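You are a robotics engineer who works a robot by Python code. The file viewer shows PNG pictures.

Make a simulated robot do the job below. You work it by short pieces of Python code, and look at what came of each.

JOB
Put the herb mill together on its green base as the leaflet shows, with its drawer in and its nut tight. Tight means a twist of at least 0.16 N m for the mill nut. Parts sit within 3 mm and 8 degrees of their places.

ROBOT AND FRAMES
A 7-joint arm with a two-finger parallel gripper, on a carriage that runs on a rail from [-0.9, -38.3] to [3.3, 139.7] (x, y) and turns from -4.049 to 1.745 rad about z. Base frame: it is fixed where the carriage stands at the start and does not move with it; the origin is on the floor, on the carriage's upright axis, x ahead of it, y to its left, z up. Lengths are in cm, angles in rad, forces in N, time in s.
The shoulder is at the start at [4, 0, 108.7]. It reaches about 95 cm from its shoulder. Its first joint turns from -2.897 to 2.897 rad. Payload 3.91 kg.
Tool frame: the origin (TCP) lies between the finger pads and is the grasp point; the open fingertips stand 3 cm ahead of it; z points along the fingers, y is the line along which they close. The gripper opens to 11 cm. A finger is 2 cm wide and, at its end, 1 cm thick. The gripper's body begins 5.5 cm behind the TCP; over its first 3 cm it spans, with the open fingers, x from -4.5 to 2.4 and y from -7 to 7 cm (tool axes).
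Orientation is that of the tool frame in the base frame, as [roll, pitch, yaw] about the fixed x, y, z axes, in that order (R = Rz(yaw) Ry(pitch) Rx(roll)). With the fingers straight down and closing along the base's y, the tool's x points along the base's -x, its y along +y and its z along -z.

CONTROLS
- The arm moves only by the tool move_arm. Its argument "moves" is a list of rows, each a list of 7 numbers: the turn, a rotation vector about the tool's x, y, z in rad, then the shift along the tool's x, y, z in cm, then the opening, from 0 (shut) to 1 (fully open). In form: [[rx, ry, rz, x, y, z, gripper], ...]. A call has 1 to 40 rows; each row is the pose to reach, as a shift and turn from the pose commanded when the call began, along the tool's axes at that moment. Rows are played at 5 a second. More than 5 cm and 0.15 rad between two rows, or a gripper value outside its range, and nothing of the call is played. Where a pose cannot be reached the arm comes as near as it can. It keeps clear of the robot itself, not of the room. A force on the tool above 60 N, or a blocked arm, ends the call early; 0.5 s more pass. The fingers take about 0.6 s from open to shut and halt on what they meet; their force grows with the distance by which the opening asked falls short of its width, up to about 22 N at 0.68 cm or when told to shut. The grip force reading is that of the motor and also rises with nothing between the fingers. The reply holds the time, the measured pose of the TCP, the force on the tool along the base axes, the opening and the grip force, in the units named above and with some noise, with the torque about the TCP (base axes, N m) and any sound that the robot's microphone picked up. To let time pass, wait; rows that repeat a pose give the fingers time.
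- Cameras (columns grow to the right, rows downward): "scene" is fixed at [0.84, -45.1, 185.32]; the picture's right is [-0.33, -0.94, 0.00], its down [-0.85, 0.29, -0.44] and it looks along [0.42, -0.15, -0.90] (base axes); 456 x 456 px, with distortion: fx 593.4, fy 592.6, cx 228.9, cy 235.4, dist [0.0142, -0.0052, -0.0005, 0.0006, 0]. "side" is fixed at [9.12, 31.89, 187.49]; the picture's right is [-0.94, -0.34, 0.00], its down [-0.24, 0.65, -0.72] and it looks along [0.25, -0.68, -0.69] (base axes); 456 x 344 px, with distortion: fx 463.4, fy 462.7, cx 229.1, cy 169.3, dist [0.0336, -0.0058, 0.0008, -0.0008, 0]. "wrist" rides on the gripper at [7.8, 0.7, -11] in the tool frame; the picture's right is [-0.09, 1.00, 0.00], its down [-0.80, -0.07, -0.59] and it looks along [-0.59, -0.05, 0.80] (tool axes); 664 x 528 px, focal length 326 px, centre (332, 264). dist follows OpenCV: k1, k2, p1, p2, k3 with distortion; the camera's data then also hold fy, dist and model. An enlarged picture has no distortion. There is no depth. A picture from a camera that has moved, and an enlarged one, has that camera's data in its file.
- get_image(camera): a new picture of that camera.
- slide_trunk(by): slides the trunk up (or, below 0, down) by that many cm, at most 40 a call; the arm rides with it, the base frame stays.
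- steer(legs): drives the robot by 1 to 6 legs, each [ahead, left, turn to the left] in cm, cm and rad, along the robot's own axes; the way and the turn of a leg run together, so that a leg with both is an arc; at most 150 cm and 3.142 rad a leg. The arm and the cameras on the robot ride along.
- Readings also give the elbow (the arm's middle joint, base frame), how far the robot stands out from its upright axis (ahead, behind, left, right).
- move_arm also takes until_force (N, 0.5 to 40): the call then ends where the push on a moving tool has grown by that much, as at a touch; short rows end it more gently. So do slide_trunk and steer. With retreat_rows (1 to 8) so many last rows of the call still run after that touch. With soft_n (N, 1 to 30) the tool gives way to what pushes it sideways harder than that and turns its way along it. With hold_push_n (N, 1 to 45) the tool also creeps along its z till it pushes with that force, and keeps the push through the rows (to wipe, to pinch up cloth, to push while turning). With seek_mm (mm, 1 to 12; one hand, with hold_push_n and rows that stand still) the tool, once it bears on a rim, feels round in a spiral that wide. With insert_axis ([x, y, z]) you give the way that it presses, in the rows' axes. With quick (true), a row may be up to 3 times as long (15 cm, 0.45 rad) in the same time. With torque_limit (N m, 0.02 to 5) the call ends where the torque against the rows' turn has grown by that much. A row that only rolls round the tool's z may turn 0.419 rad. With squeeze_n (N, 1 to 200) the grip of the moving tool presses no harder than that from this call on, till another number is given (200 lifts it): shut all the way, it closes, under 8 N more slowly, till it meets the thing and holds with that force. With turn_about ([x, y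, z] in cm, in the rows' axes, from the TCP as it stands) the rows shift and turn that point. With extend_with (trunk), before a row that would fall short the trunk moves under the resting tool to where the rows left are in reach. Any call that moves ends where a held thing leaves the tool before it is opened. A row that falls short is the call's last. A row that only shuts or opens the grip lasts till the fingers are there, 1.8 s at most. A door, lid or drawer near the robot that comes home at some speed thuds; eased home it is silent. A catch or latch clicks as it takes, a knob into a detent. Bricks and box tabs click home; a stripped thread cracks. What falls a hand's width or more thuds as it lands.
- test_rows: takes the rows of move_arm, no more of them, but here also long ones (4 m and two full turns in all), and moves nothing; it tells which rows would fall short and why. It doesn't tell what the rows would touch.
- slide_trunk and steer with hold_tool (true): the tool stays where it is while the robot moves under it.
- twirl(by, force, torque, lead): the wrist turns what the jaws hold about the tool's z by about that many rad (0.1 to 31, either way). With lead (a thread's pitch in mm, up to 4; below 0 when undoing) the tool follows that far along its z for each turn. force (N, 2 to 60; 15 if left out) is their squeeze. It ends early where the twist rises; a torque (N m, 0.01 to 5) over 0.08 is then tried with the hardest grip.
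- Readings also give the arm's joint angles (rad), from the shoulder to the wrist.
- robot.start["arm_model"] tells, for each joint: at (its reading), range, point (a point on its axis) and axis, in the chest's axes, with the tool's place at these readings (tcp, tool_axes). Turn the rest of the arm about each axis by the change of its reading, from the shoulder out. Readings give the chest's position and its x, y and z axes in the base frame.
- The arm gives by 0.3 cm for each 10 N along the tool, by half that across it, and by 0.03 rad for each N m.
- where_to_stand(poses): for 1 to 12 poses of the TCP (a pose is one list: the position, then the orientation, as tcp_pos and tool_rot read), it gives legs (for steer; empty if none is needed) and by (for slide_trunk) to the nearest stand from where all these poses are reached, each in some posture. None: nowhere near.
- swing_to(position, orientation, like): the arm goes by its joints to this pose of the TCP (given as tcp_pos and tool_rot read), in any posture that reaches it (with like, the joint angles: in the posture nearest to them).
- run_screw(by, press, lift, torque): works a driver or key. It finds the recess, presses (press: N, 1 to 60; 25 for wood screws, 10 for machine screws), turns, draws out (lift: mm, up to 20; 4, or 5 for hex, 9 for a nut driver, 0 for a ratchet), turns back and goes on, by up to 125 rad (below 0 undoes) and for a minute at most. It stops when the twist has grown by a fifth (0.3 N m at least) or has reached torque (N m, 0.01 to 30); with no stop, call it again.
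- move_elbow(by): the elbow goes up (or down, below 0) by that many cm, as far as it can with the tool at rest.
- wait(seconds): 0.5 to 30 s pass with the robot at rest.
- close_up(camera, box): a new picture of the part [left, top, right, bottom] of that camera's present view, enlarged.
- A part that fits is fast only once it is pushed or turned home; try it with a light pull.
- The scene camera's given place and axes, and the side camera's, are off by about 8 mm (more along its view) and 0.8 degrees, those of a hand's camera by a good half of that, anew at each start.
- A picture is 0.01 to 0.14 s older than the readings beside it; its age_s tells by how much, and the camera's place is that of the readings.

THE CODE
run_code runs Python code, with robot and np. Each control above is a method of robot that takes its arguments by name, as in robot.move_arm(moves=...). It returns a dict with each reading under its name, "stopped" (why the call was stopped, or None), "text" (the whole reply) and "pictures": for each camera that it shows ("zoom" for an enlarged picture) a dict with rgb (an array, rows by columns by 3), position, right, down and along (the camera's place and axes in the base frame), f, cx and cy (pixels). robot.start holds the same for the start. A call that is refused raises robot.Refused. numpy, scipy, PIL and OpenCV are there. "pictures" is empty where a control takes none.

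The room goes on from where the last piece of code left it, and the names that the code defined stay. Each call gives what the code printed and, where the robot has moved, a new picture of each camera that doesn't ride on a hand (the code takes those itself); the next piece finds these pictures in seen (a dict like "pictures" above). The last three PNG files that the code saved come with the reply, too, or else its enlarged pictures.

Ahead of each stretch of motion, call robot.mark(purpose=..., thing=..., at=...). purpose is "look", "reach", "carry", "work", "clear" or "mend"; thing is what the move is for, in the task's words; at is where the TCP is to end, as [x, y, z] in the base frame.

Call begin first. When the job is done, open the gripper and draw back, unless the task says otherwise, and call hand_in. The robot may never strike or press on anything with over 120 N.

Request:
begin()

```text
The code runs in /workdir/runs/start0.
time: 0.0
tcp_pos: [1.06, -42.34, 114.86]
tool_rot: [3.14, 0.001, -3.141]
ft_force: [-0.7, -0.3, -0.1]
moment: [0.0, 0.02, -0.04]
grip_width: 11.02
grip_force: 0.1
joint angles: [1.553, 0.112, -0.094, 1.866, 0.012, 1.164, -1.653]
elbow: [3.95, -8.01, 146.15]
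trunk travel left (down, up): [-53.2, 5.8]
robot x, y, heading: [-0.14, -0.17, 0.006]
stands out: [20.9, 20.9, 160.9, 59.6]
chest position: [0.03, 0.14, 108.64]
chest axes: [[1.0, 0.0, 0.0], [0.0, 1.0, 0.0], [0.0, 0.0, 1.0]]
at 0 s; pictures: scene, side
```

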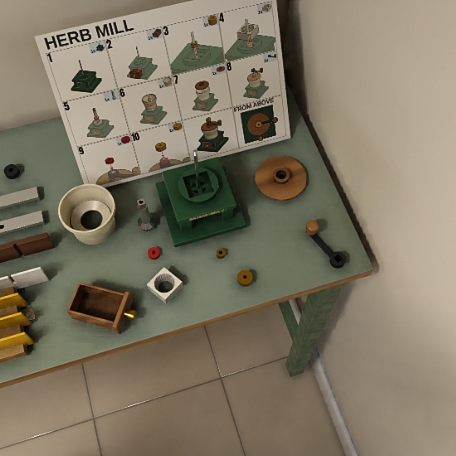

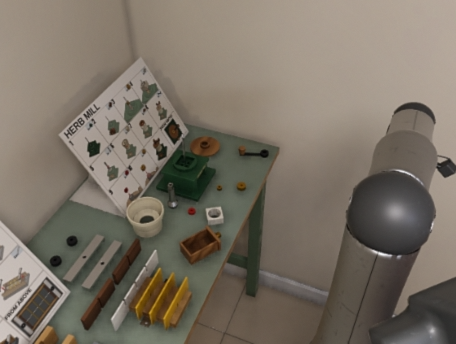

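```python
from PIL import Image
import json
def save(p,name,scale=1):
    im=Image.fromarray(np.asarray(p['rgb']).astype(np.uint8))
    if scale!=1: im=im.resize((int(im.width*scale),int(im.height*scale)),Image.LANCZOS)
    im.save(name)
print(robot.start.keys())
print(robot.start['arm_model'])
r=robot.close_up(camera='scene',box=[30,0,300,190])
z=r['pictures']['zoom'];print(z['rgb'].shape,{k:v for k,v in z.items() if k!='rgb'})
save(z,'leaf.png')
print(r['text'])
```

```text
dict_keys(['stopped', 'text', 'time', 'tcp_pos', 'tool_rot', 'ft_force', 'moment', 'grip_width', 'grip_force', 'joint angles', 'elbow', 'trunk travel left (down, up)', 'robot x, y, heading', 'stands out', 'chest position', 'chest axes', 'pictures', 'arm_model'])
{'at': [1.55334, 0.11222, -0.09477, 1.86506, 0.01152, 1.16466, -1.65213], 'range': [[-2.86234, 2.86234], [-1.46608, 2.05949], [-2.56563, 2.56563], [0.03491, 2.56563], [-2.86234, 2.86234], [-2.00713, 2.00713], [-3.00197, 3.00197]], 'point': [[4.0, 0.0, -16.0], [4.0, 0.0, 0.0], [4.02, -1.28, 11.33], [3.78, -8.0, 37.34], [2.84, -20.04, 36.26], [1.02, -42.46, 26.59], [1.02, -42.46, 19.59]], 'axis': [[0.0, 0.0, -1.0], [0.9998, 0.0174, 0.0], [0.0019, -0.112, 0.9937], [0.997, -0.0767, -0.0106], [-0.0746, -0.9157, -0.395], [0.9967, -0.0812, 0.0], [0.0, -0.0001, -1.0]], 'slides': [False, False, False, False, False, False, False], 'tcp': [1.02, -42.46, 6.09], 'tool_axes': [[-1.0, 0.0, 0.0], [0.0, 1.0, -0.0001], [0.0, -0.0001, -1.0]]}
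(456, 456, 3) {'position': array([  0.84, -45.1 , 185.32]), 'right': array([-0.3289, -0.9444,  0.    ]), 'down': array([-0.8462,  0.2947, -0.4441]), 'along': array([ 0.4194, -0.146 , -0.896 ]), 'f': 1003.2, 'cx': 335.7, 'cy': 397.6, 'age_s': 0.112}
1.69 times; it has an f, cx and cy of its own
at 0 s; pictures: leaf.png
```

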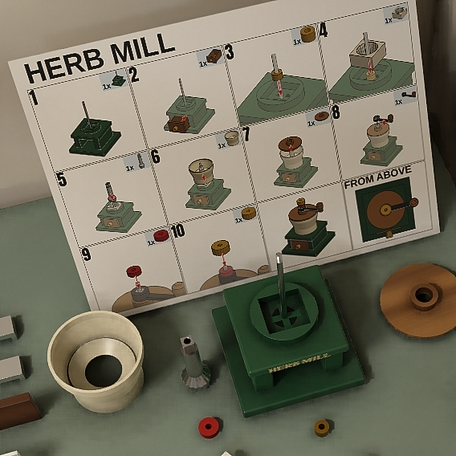

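```python
def cu(cam,box,name=None,scale=2):
    r=robot.close_up(camera=cam,box=box)
    z=r['pictures']['zoom']
    if name: save(z,name,scale)
    return z
cu('scene',[95,15,171,91],'a.png')
cu('scene',[158,5,234,81],'b.png')
cu('scene',[212,0,288,76],'c.png')
```

```text
at 0 s; pictures: a.png, b.png, c.png
```

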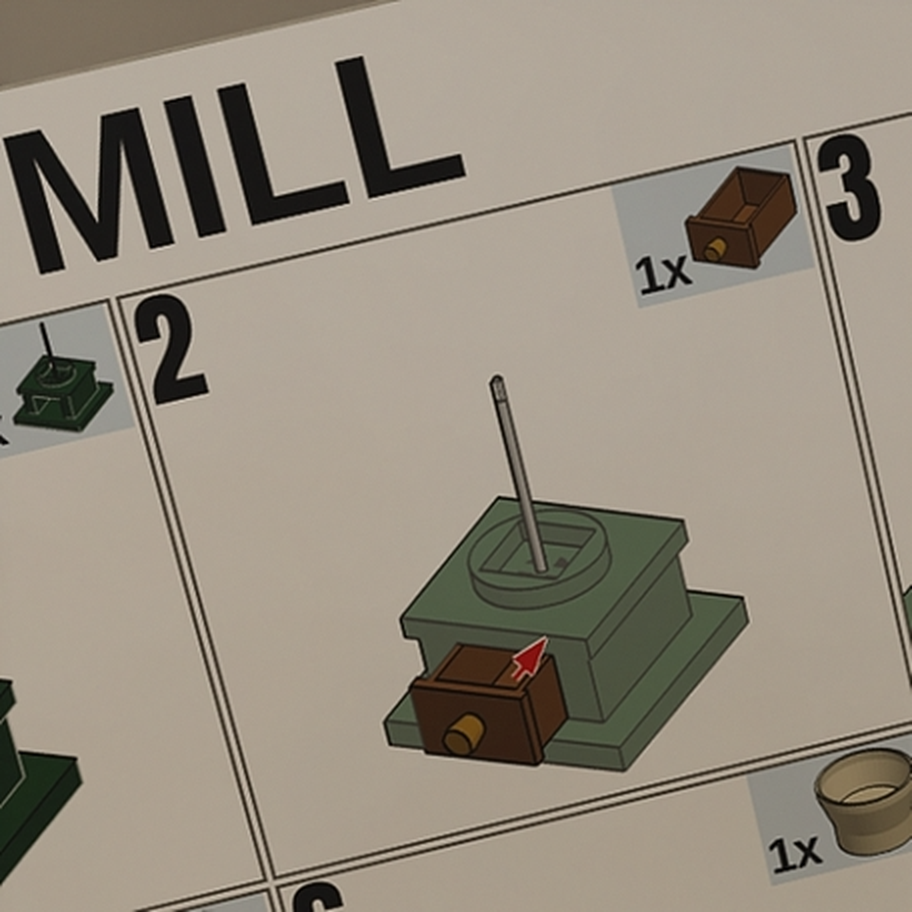

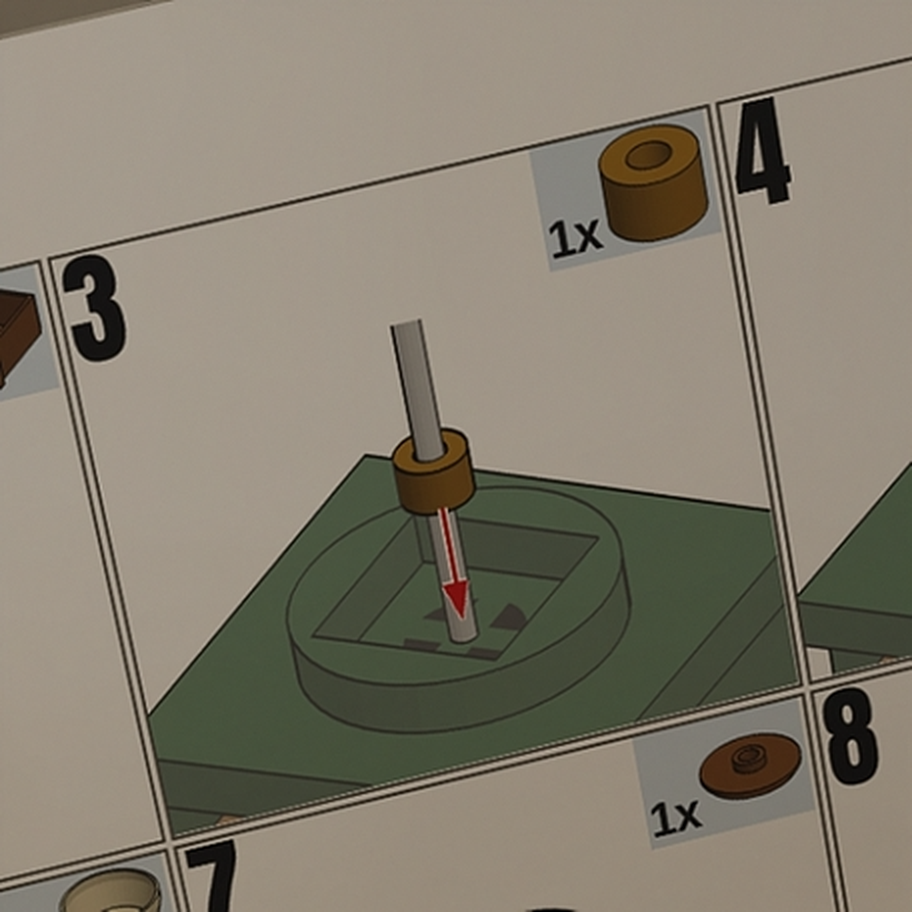

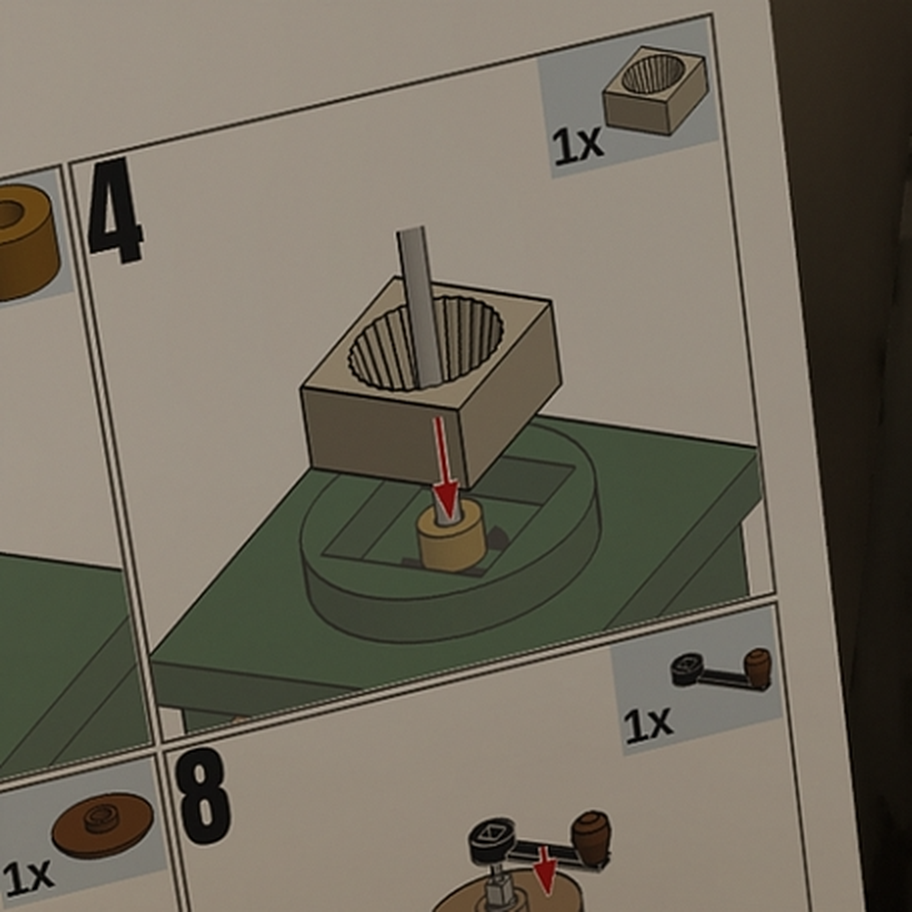

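```python
cu('scene',[58,80,134,156],'a.png')
cu('scene',[112,70,188,146],'b.png')
cu('scene',[165,56,241,132],'c.png')
```

```text
at 0 s; pictures: a.png, b.png, c.png
```

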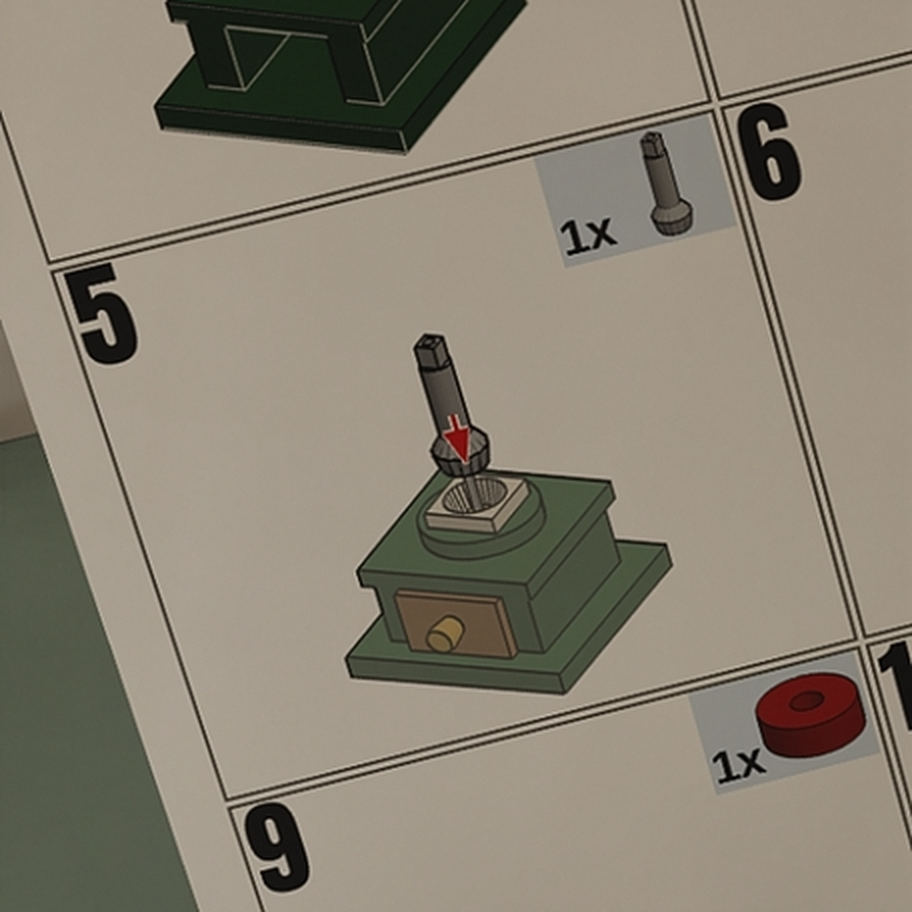

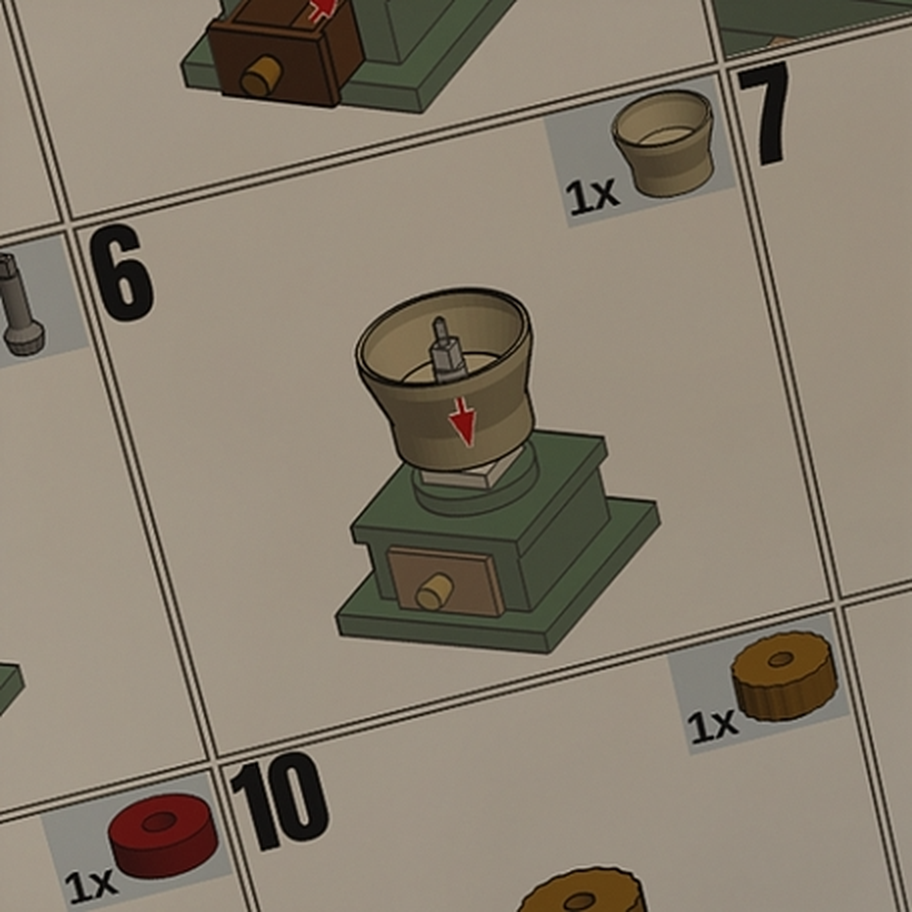

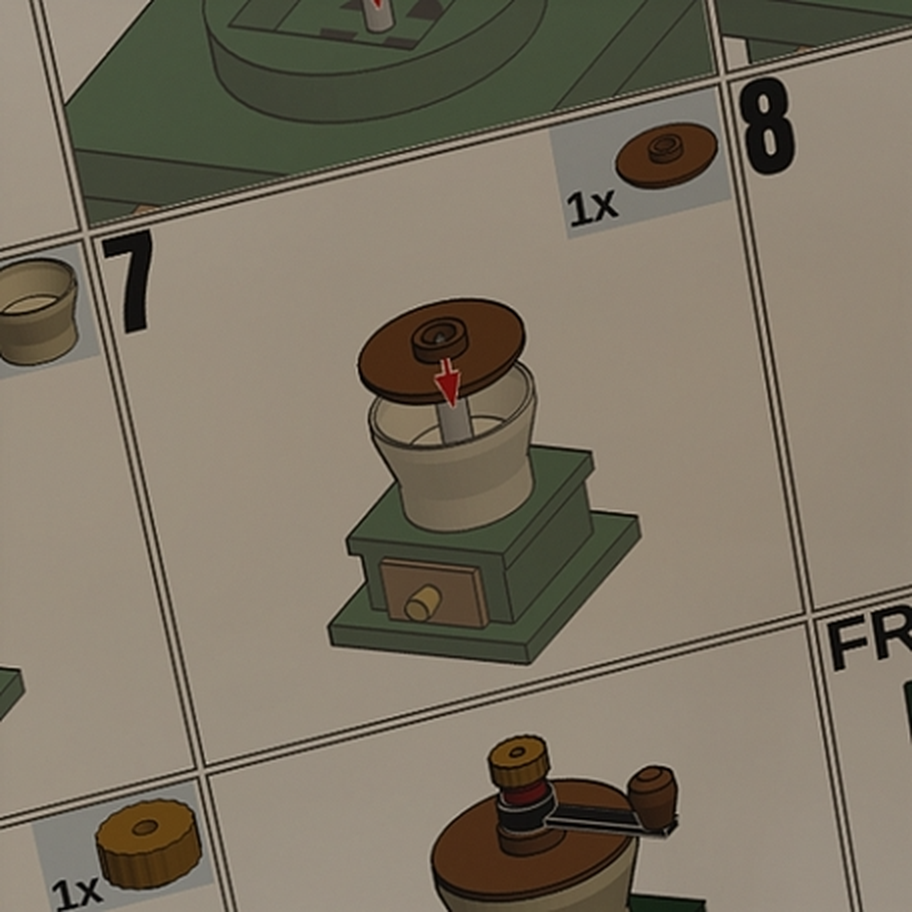

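```python
cu('scene',[218,42,294,118],'a.png')
cu('scene',[72,120,148,196],'b.png')
cu('scene',[128,108,204,184],'c.png')
```

```text
at 0 s; pictures: a.png, b.png, c.png
```

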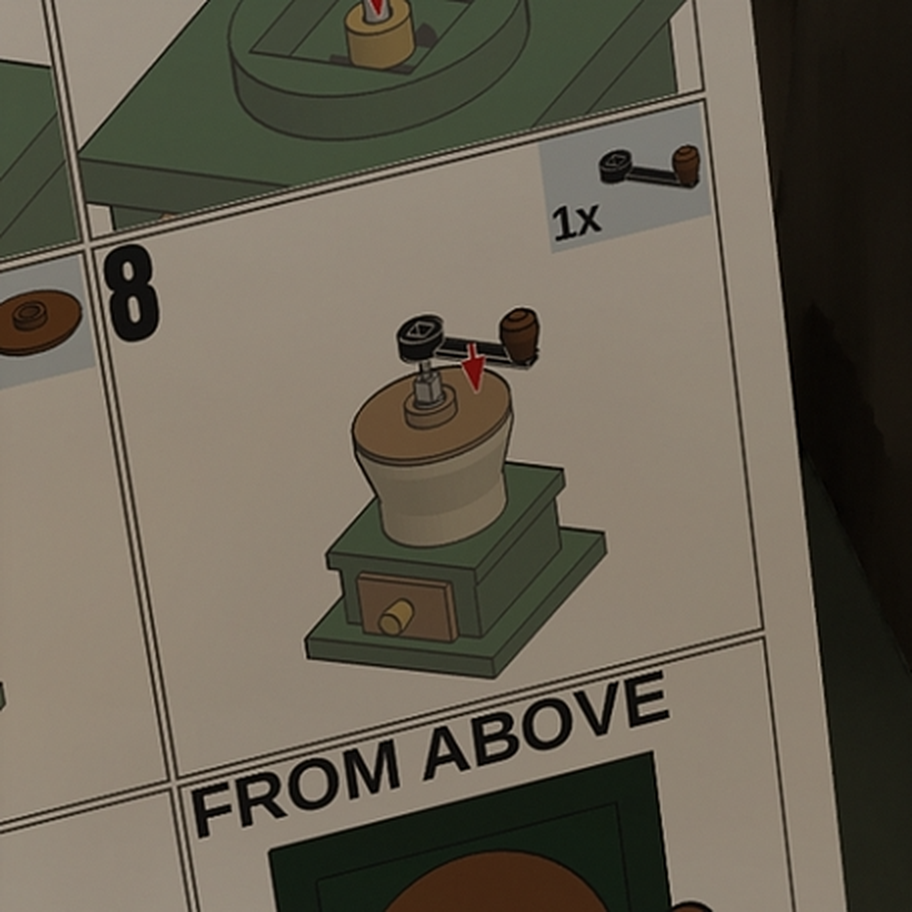

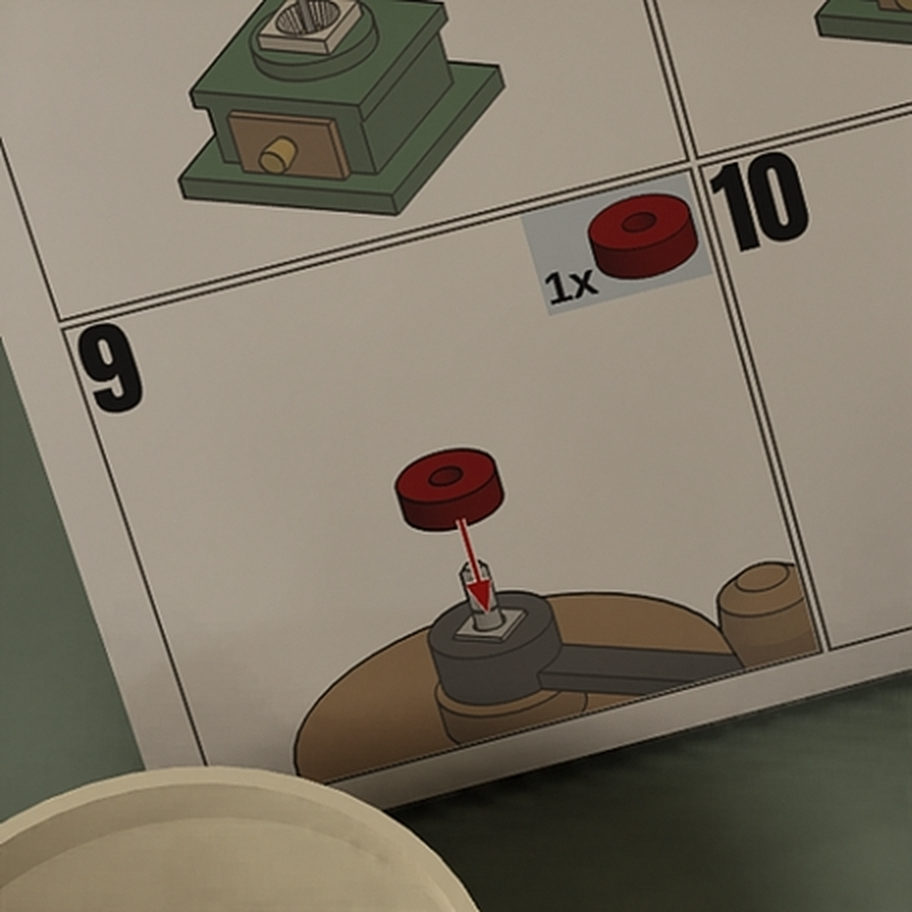

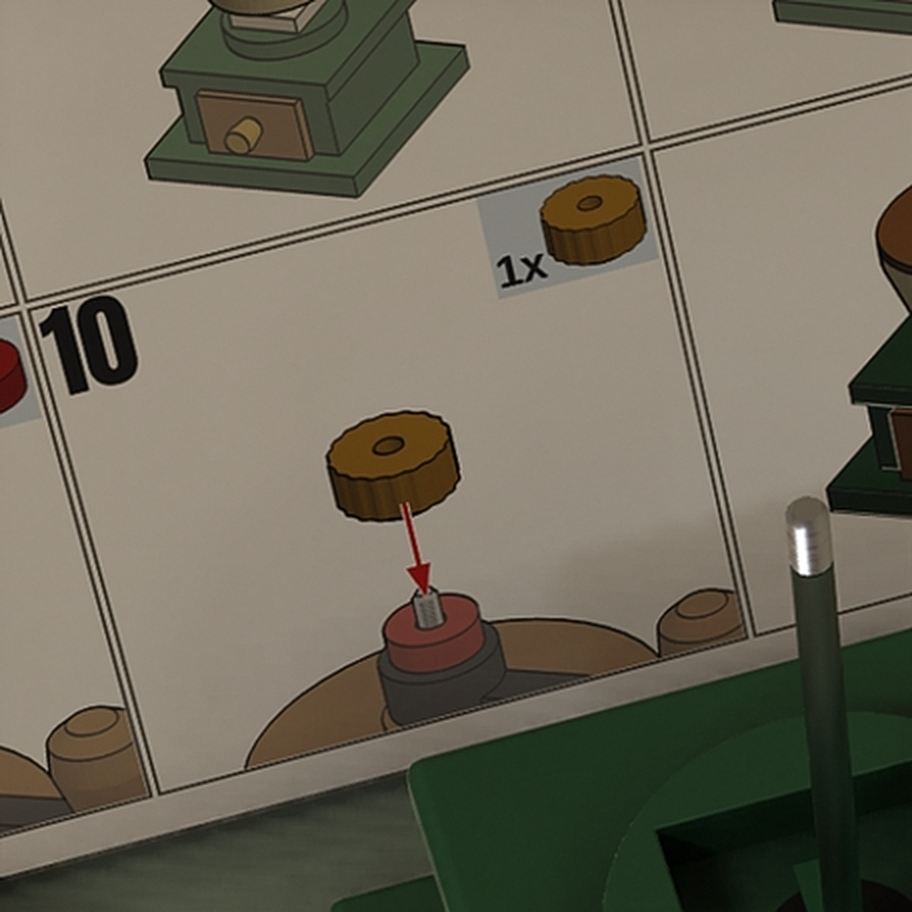

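```python
cu('scene',[175,95,251,171],'a.png')
cu('scene',[222,85,298,161],'b.png')
cu('scene',[150,145,255,250],'c.png')
```

```text
at 0 s; pictures: a.png, b.png, c.png
```

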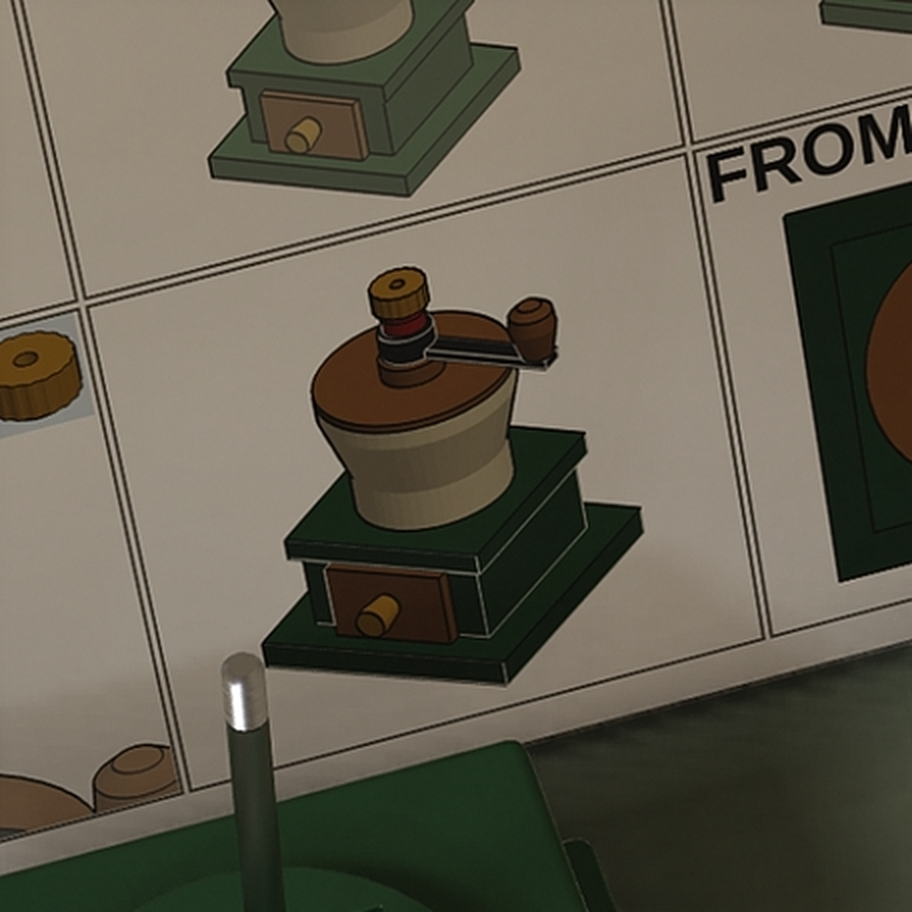

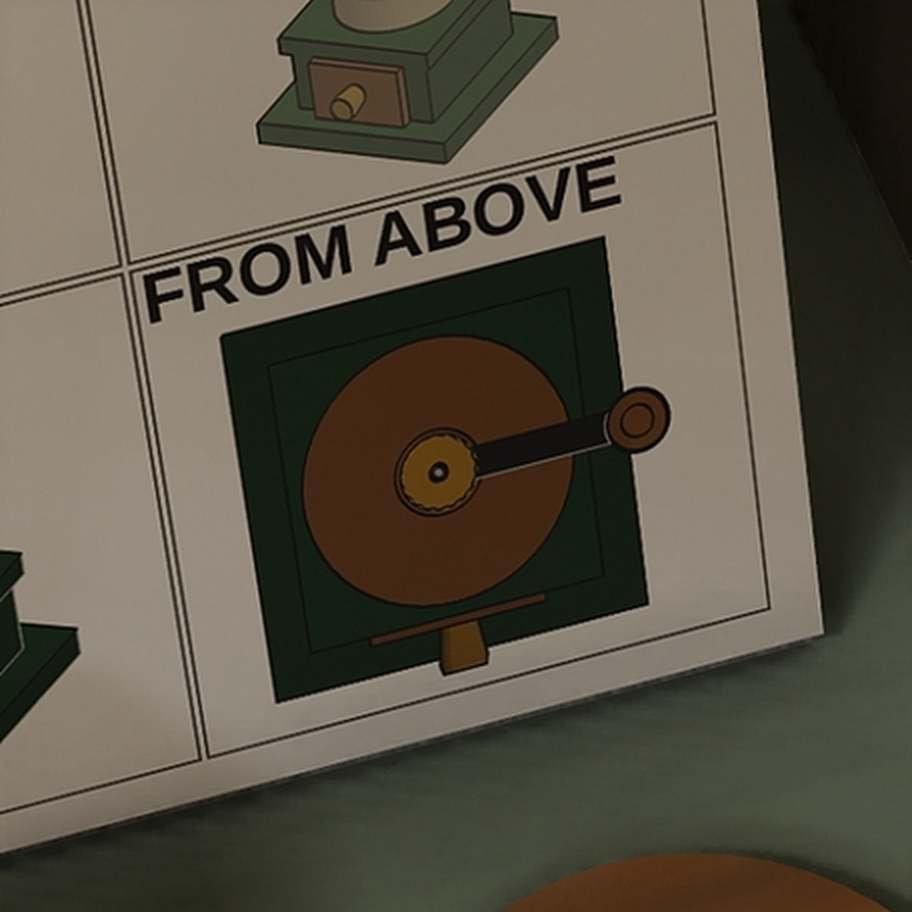

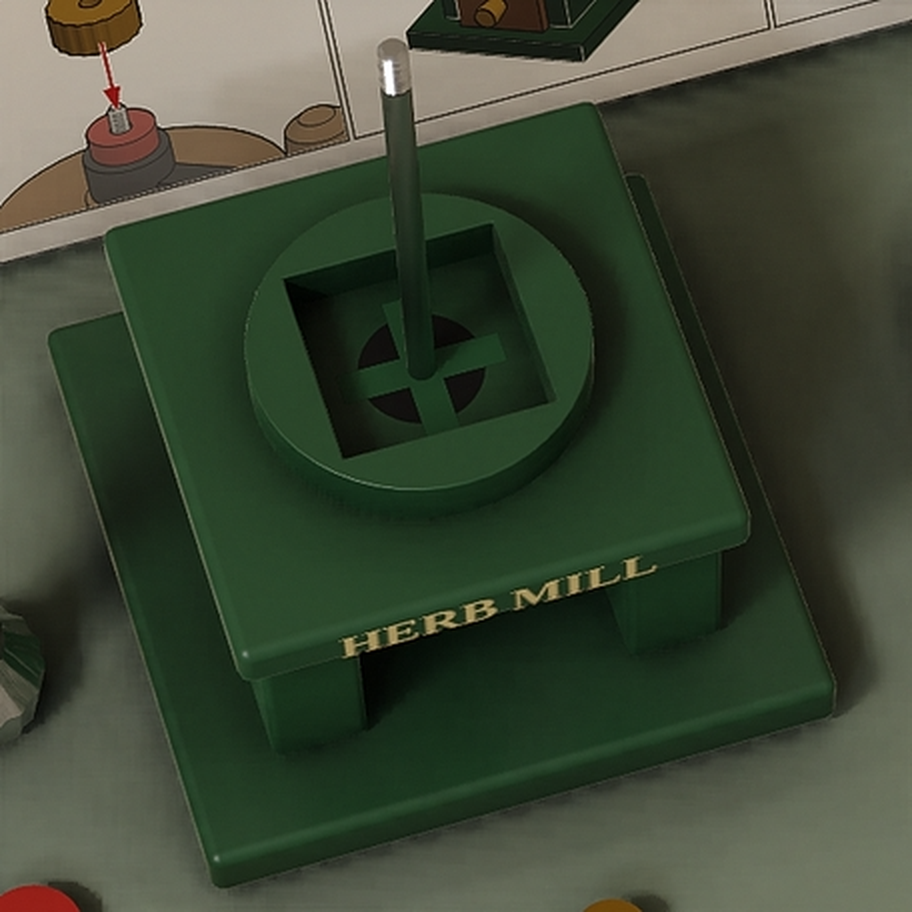

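```python
Z={}
Z['s_drawer']=cu('scene',[62,268,142,348],'a.png')
Z['s_ring']=cu('scene',[125,235,201,311],'b.png')
Z['s_hop']=cu('scene',[55,165,165,275],'c.png')
```

```text
at 0 s; pictures: a.png, b.png, c.png
```

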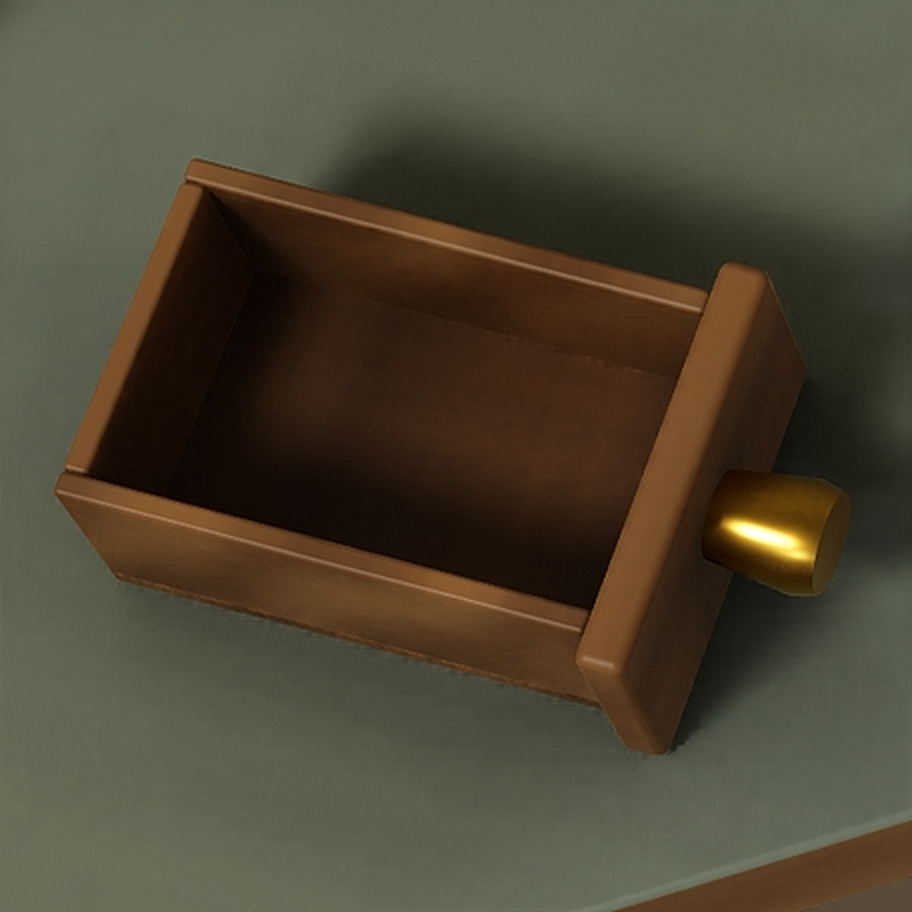

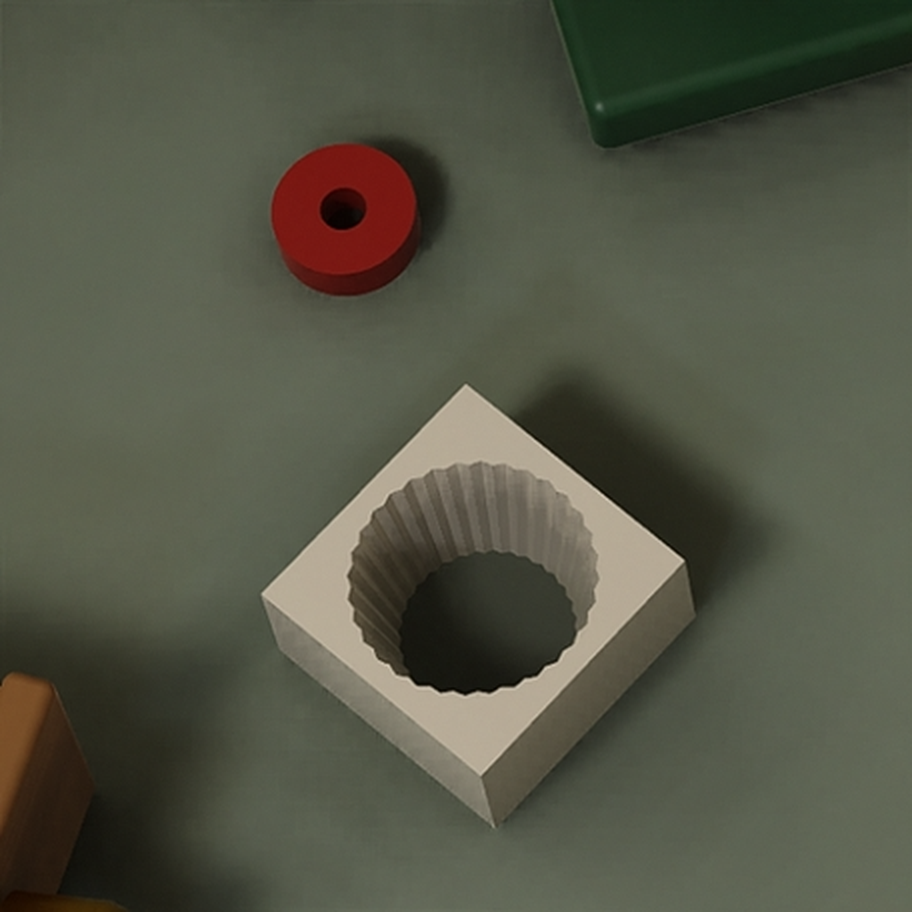

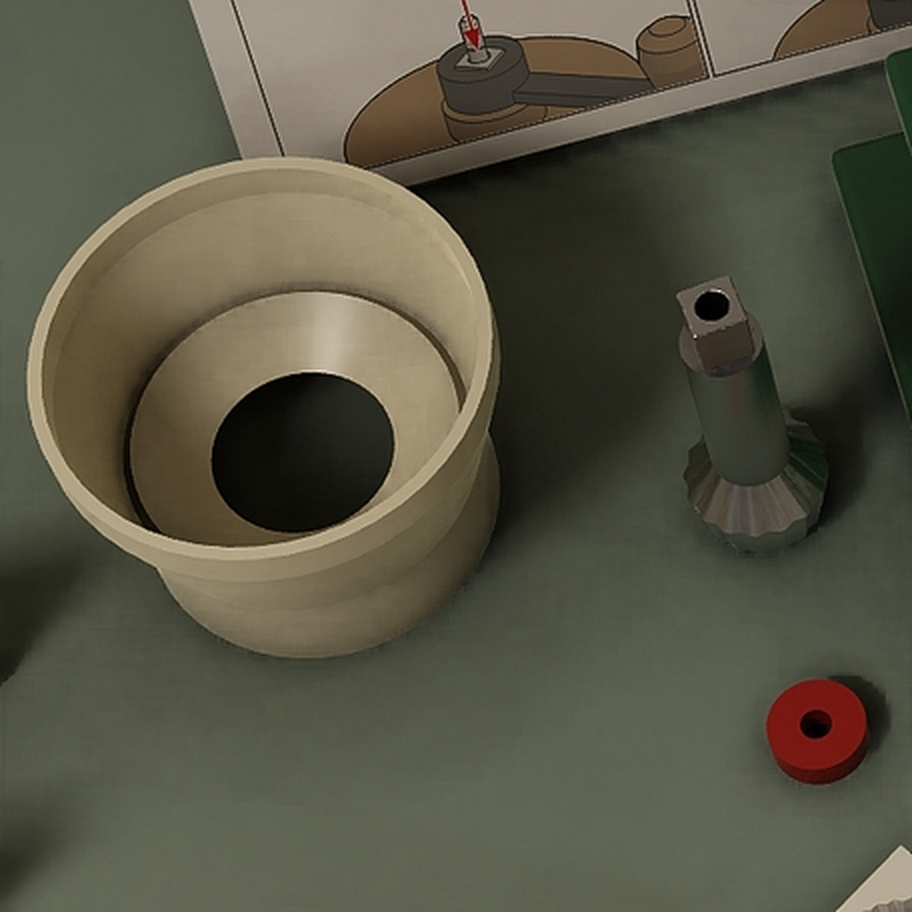

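```python
Z['s_nut']=cu('scene',[196,228,272,304],'a.png')
Z['s_crank']=cu('scene',[288,205,364,281],'b.png')
Z['s_lid']=cu('scene',[243,140,319,216],'c.png')
```

```text
at 0 s; pictures: a.png, b.png, c.png
```

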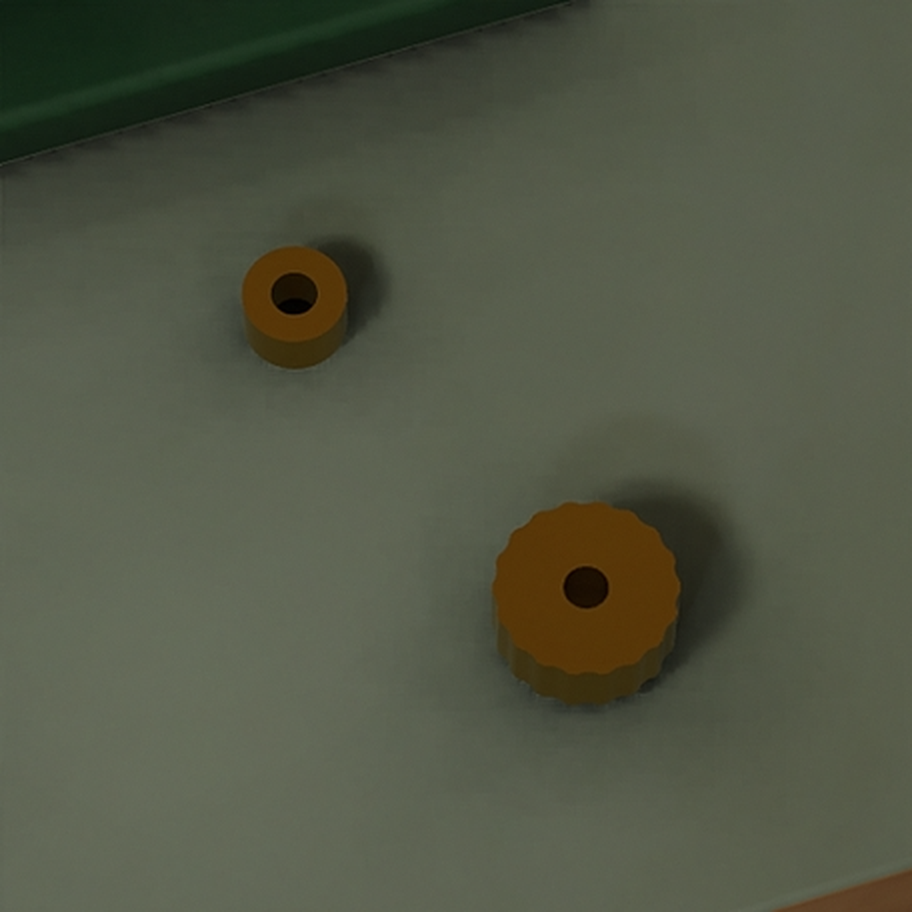

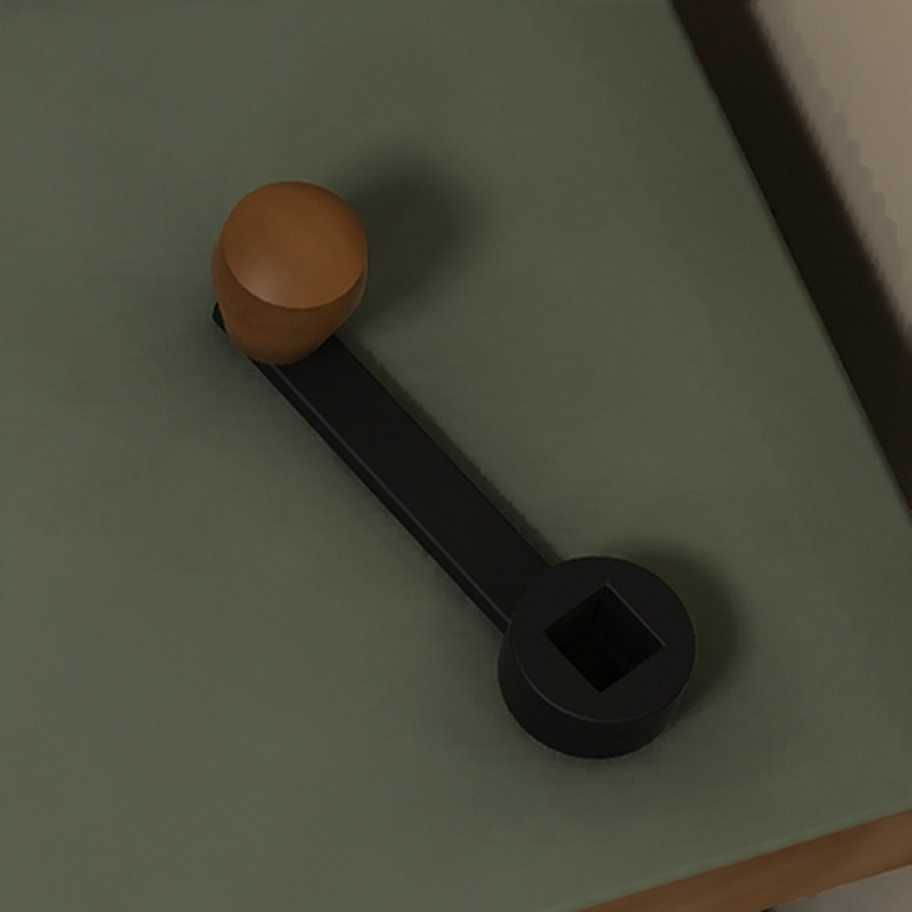

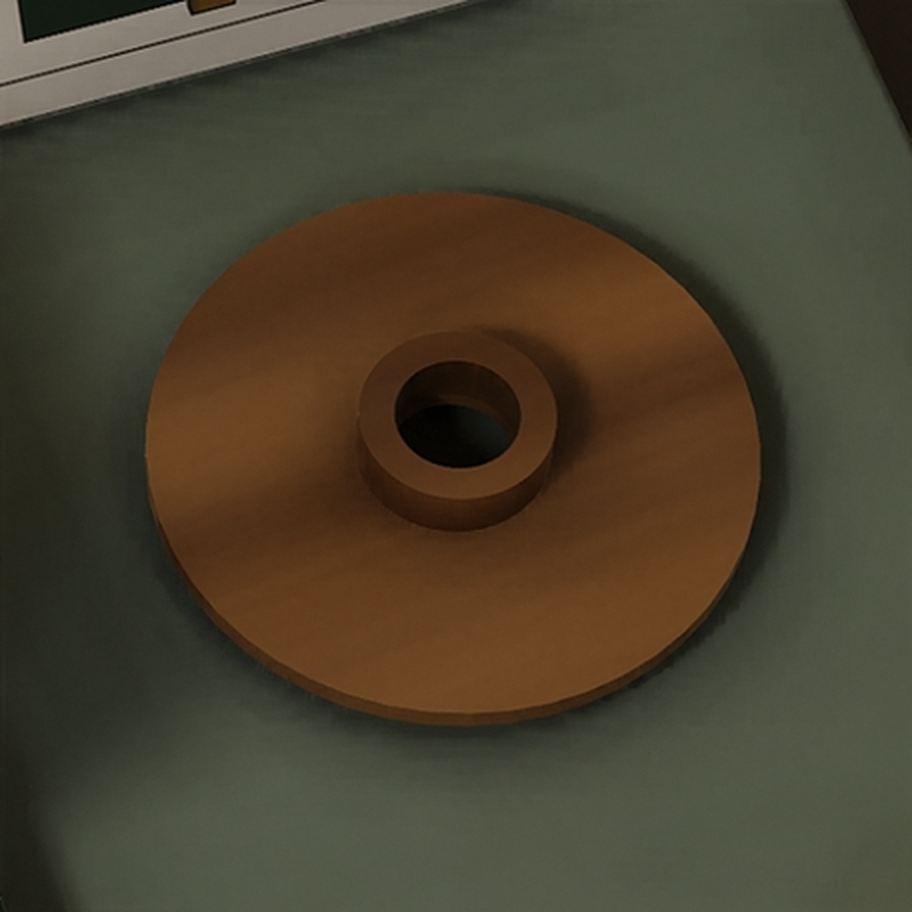

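```python
Z['d_base']=cu('side',[148,128,228,208],'a.png')
Z['d_drawer']=cu('side',[165,195,241,271],'b.png')
Z['d_crank']=cu('side',[190,120,276,206],'c.png')
```

```text
at 0 s; pictures: a.png, b.png, c.png
```

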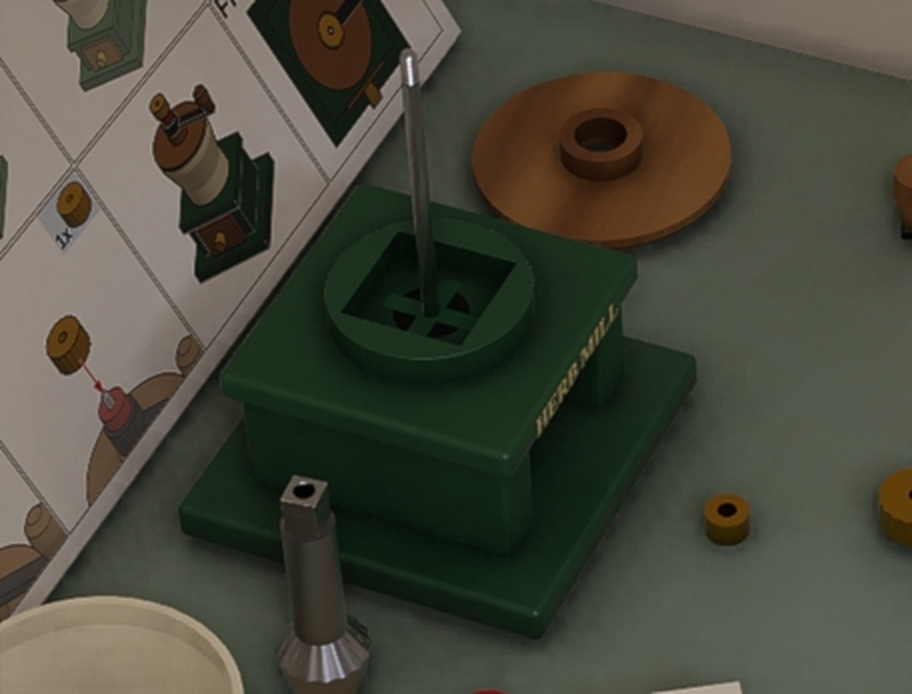

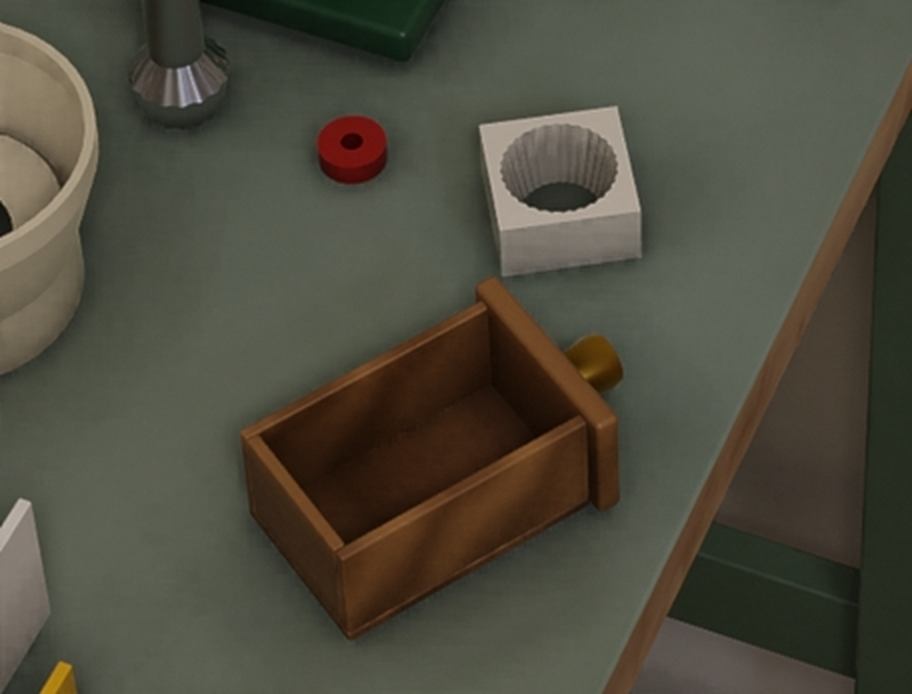

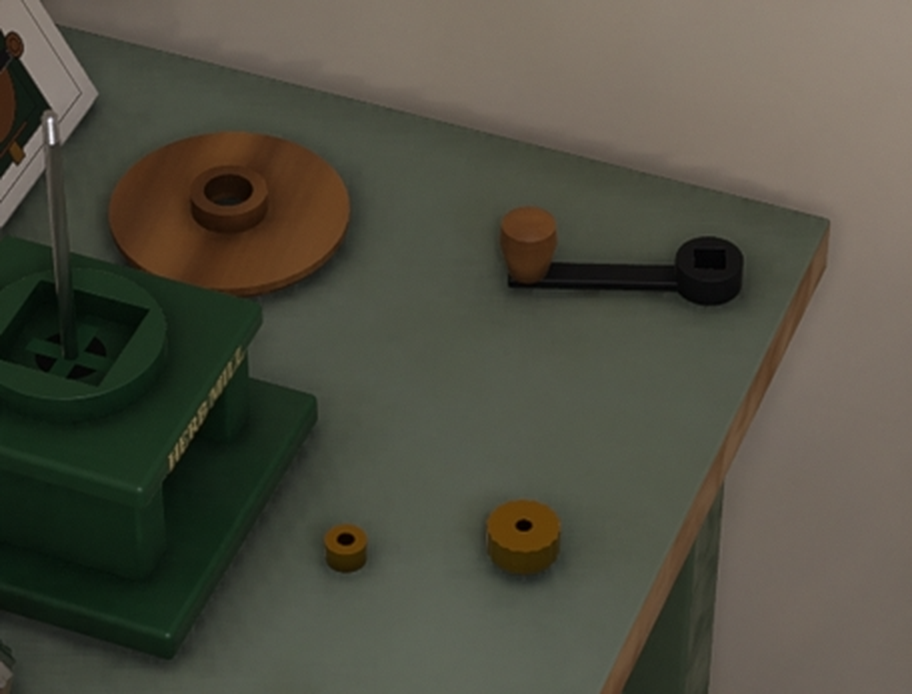

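```python
Z['s_base']=cu('scene',[150,145,255,250])
Z['d_hop']=cu('side',[118,170,194,246],'a.png')
def ray(z,u,v,s=2):
    u=u/s;v=v/s
    d=np.array(z['along'])+np.array(z['right'])*(u-z['cx'])/z['f']+np.array(z['down'])*(v-z['cy'])/z.get('fy',z['f'])
    return np.array(z['position'],float),d/np.linalg.norm(d)
def tri(rays):
    A=np.zeros((3,3));b=np.zeros(3)
    for o,d in rays:
        M=np.eye(3)-np.outer(d,d);A+=M;b+=M@o
    p=np.linalg.solve(A,b)
    return p,[round(float(np.linalg.norm(np.cross(p-o,d))),3) for o,d in rays]
def onz(z,u,v,h,s=2):
    o,d=ray(z,u,v,s);return o+d*(h-o[2])/d[2]
def proj(z,p,s=2):
    q=np.array(p)-np.array(z['position'])
    w=q@z['along']
    return np.array([(z['cx']+z['f']*(q@z['right'])/w)*s,(z['cy']+z.get('fy',z['f'])*(q@z['down'])/w)*s]).T
np.set_printoptions(precision=3,suppress=True,linewidth=160)
C={
'rodtip':[('s_base',393,44),('d_base',408,52)],
'rodfoot':[('s_base',422,367),('d_base',431,309)],
'sq_FL':[('s_base',343,458),('d_base',460,345)],
'sq_FR':[('s_base',555,399),('d_base',517,265)],
'sq_BR':[('s_base',493,224),('d_base',402,232)],
'sq_BL':[('s_base',284,279),('d_base',340,311)],
'top_FL':[('s_base',244,657),('d_base',507,459)],
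'top_BL':[('s_base',108,236),('d_base',224,377)],
'top_FR':[('s_base',746,518),('d_base',634,260)],
'pl_FL':[('s_base',216,859),('d_base',536,614)],
'pl_FR':[('s_base',831,682),('d_base',693,360)],
'pl_BL':[('s_base',52,336),('d_base',182,510)],
'bush':[('s_nut',294.5,293),('d_crank',345.5,539)],
'nut':[('s_nut',586,587),('d_crank',523.5,525)],
'crankhub':[('s_crank',604,637),('d_crank',710,259)],
'crankknob':[('s_crank',294,243),('d_crank',528,222)],
'lid':[('s_lid',458,414),('d_crank',228,190)],
'red':[('s_ring',343,208),('d_drawer',352,141)],
'ring0':[('s_ring',466,384),('d_drawer',479,125)],
'ring1':[('s_ring',685,560),('d_drawer',617,107)],
'ring2':[('s_ring',482,776),('d_drawer',640,210)],
'ring3':[('s_ring',262,595),('d_drawer',498,230)],
'ring2b':[('s_ring',496,828),('d_drawer',641,256)],
'ring3b':[('s_ring',279,649),('d_drawer',503,276)],
'dr_b0':[('s_drawer',191,160),('d_drawer',242,433)],
'dr_b1':[('s_drawer',57,490),('d_drawer',342,556)],
'dr_b1b':[('s_drawer',119,580),('d_drawer',350,639)],
'dr_f0':[('s_drawer',745,266),('d_drawer',486,282)],
'dr_f1':[('s_drawer',600,665),('d_drawer',606,423)],
'shaft':[('s_hop',712,305),('d_base',304,491)],
}
P={}
for k,v in C.items():
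    p,e=tri([ray(Z[a],u,w) for a,u,w in v]);P[k]=p;print(k,p,e)
w=robot.get_image(camera='wrist');save(w['pictures']['wrist'],'b.png');print({k:v for k,v in w['pictures']['wrist'].items() if k!='rgb'})
```

```text
rodtip [ 55.498 -58.224 104.832] [0.426, 0.426]
rodfoot [ 55.374 -58.185  93.478] [0.537, 0.537]
sq_FL [ 53.196 -55.845  94.58 ] [0.53, 0.53]
sq_FR [ 53.122 -60.386  94.402] [0.463, 0.463]
sq_BR [ 57.502 -60.497  94.484] [0.452, 0.452]
sq_BL [ 57.687 -55.979  94.574] [0.532, 0.532]
top_FL [ 50.224 -52.713  93.156] [0.523, 0.523]
top_BL [ 60.72  -52.936  93.247] [0.505, 0.505]
top_FR [ 50.019 -63.448  92.951] [0.516, 0.516]
pl_FL [ 48.778 -51.201  87.659] [0.571, 0.571]
pl_FR [ 48.531 -64.929  87.321] [0.48, 0.48]
pl_BL [ 62.231 -51.499  87.661] [0.52, 0.52]
bush [ 44.744 -58.638  86.927] [0.58, 0.58]
nut [ 38.531 -61.096  87.5  ] [0.594, 0.594]
crankhub [ 36.556 -78.477  86.956] [0.524, 0.524]
crankknob [ 43.555 -76.082  88.767] [0.549, 0.549]
lid [ 56.252 -75.031  87.593] [0.497, 0.497]
red [ 48.793 -47.078  86.965] [0.595, 0.595]
ring0 [ 44.787 -47.987  88.305] [0.61, 0.61]
ring1 [ 41.048 -50.234  88.232] [0.602, 0.602]
ring2 [ 38.816 -46.462  88.326] [0.651, 0.651]
ring3 [ 42.579 -44.214  88.339] [0.66, 0.66]
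ring2b [ 38.799 -46.455  86.162] [0.651, 0.651]
ring3b [ 42.511 -44.196  86.24 ] [0.623, 0.623]
dr_b0 [ 46.025 -33.267  90.259] [0.605, 0.605]
dr_b1 [ 41.539 -30.25   90.391] [0.668, 0.668]
dr_b1b [ 41.492 -30.223  86.464] [0.701, 0.701]
dr_f0 [ 41.565 -40.758  90.309] [0.588, 0.588]
dr_f1 [ 36.331 -37.159  90.267] [0.666, 0.666]
shaft [ 55.009 -47.526  94.929] [0.524, 0.524]
{'position': array([ -6.92, -41.9 , 125.91]), 'right': array([0.089, 0.996, 0.001]), 'down': array([ 0.801, -0.072,  0.594]), 'along': array([ 0.592, -0.052, -0.804]), 'f': 325.5, 'cx': 332.0, 'cy': 264.0, 'age_s': 0.122}
at 0 s; pictures: a.png, b.png
```

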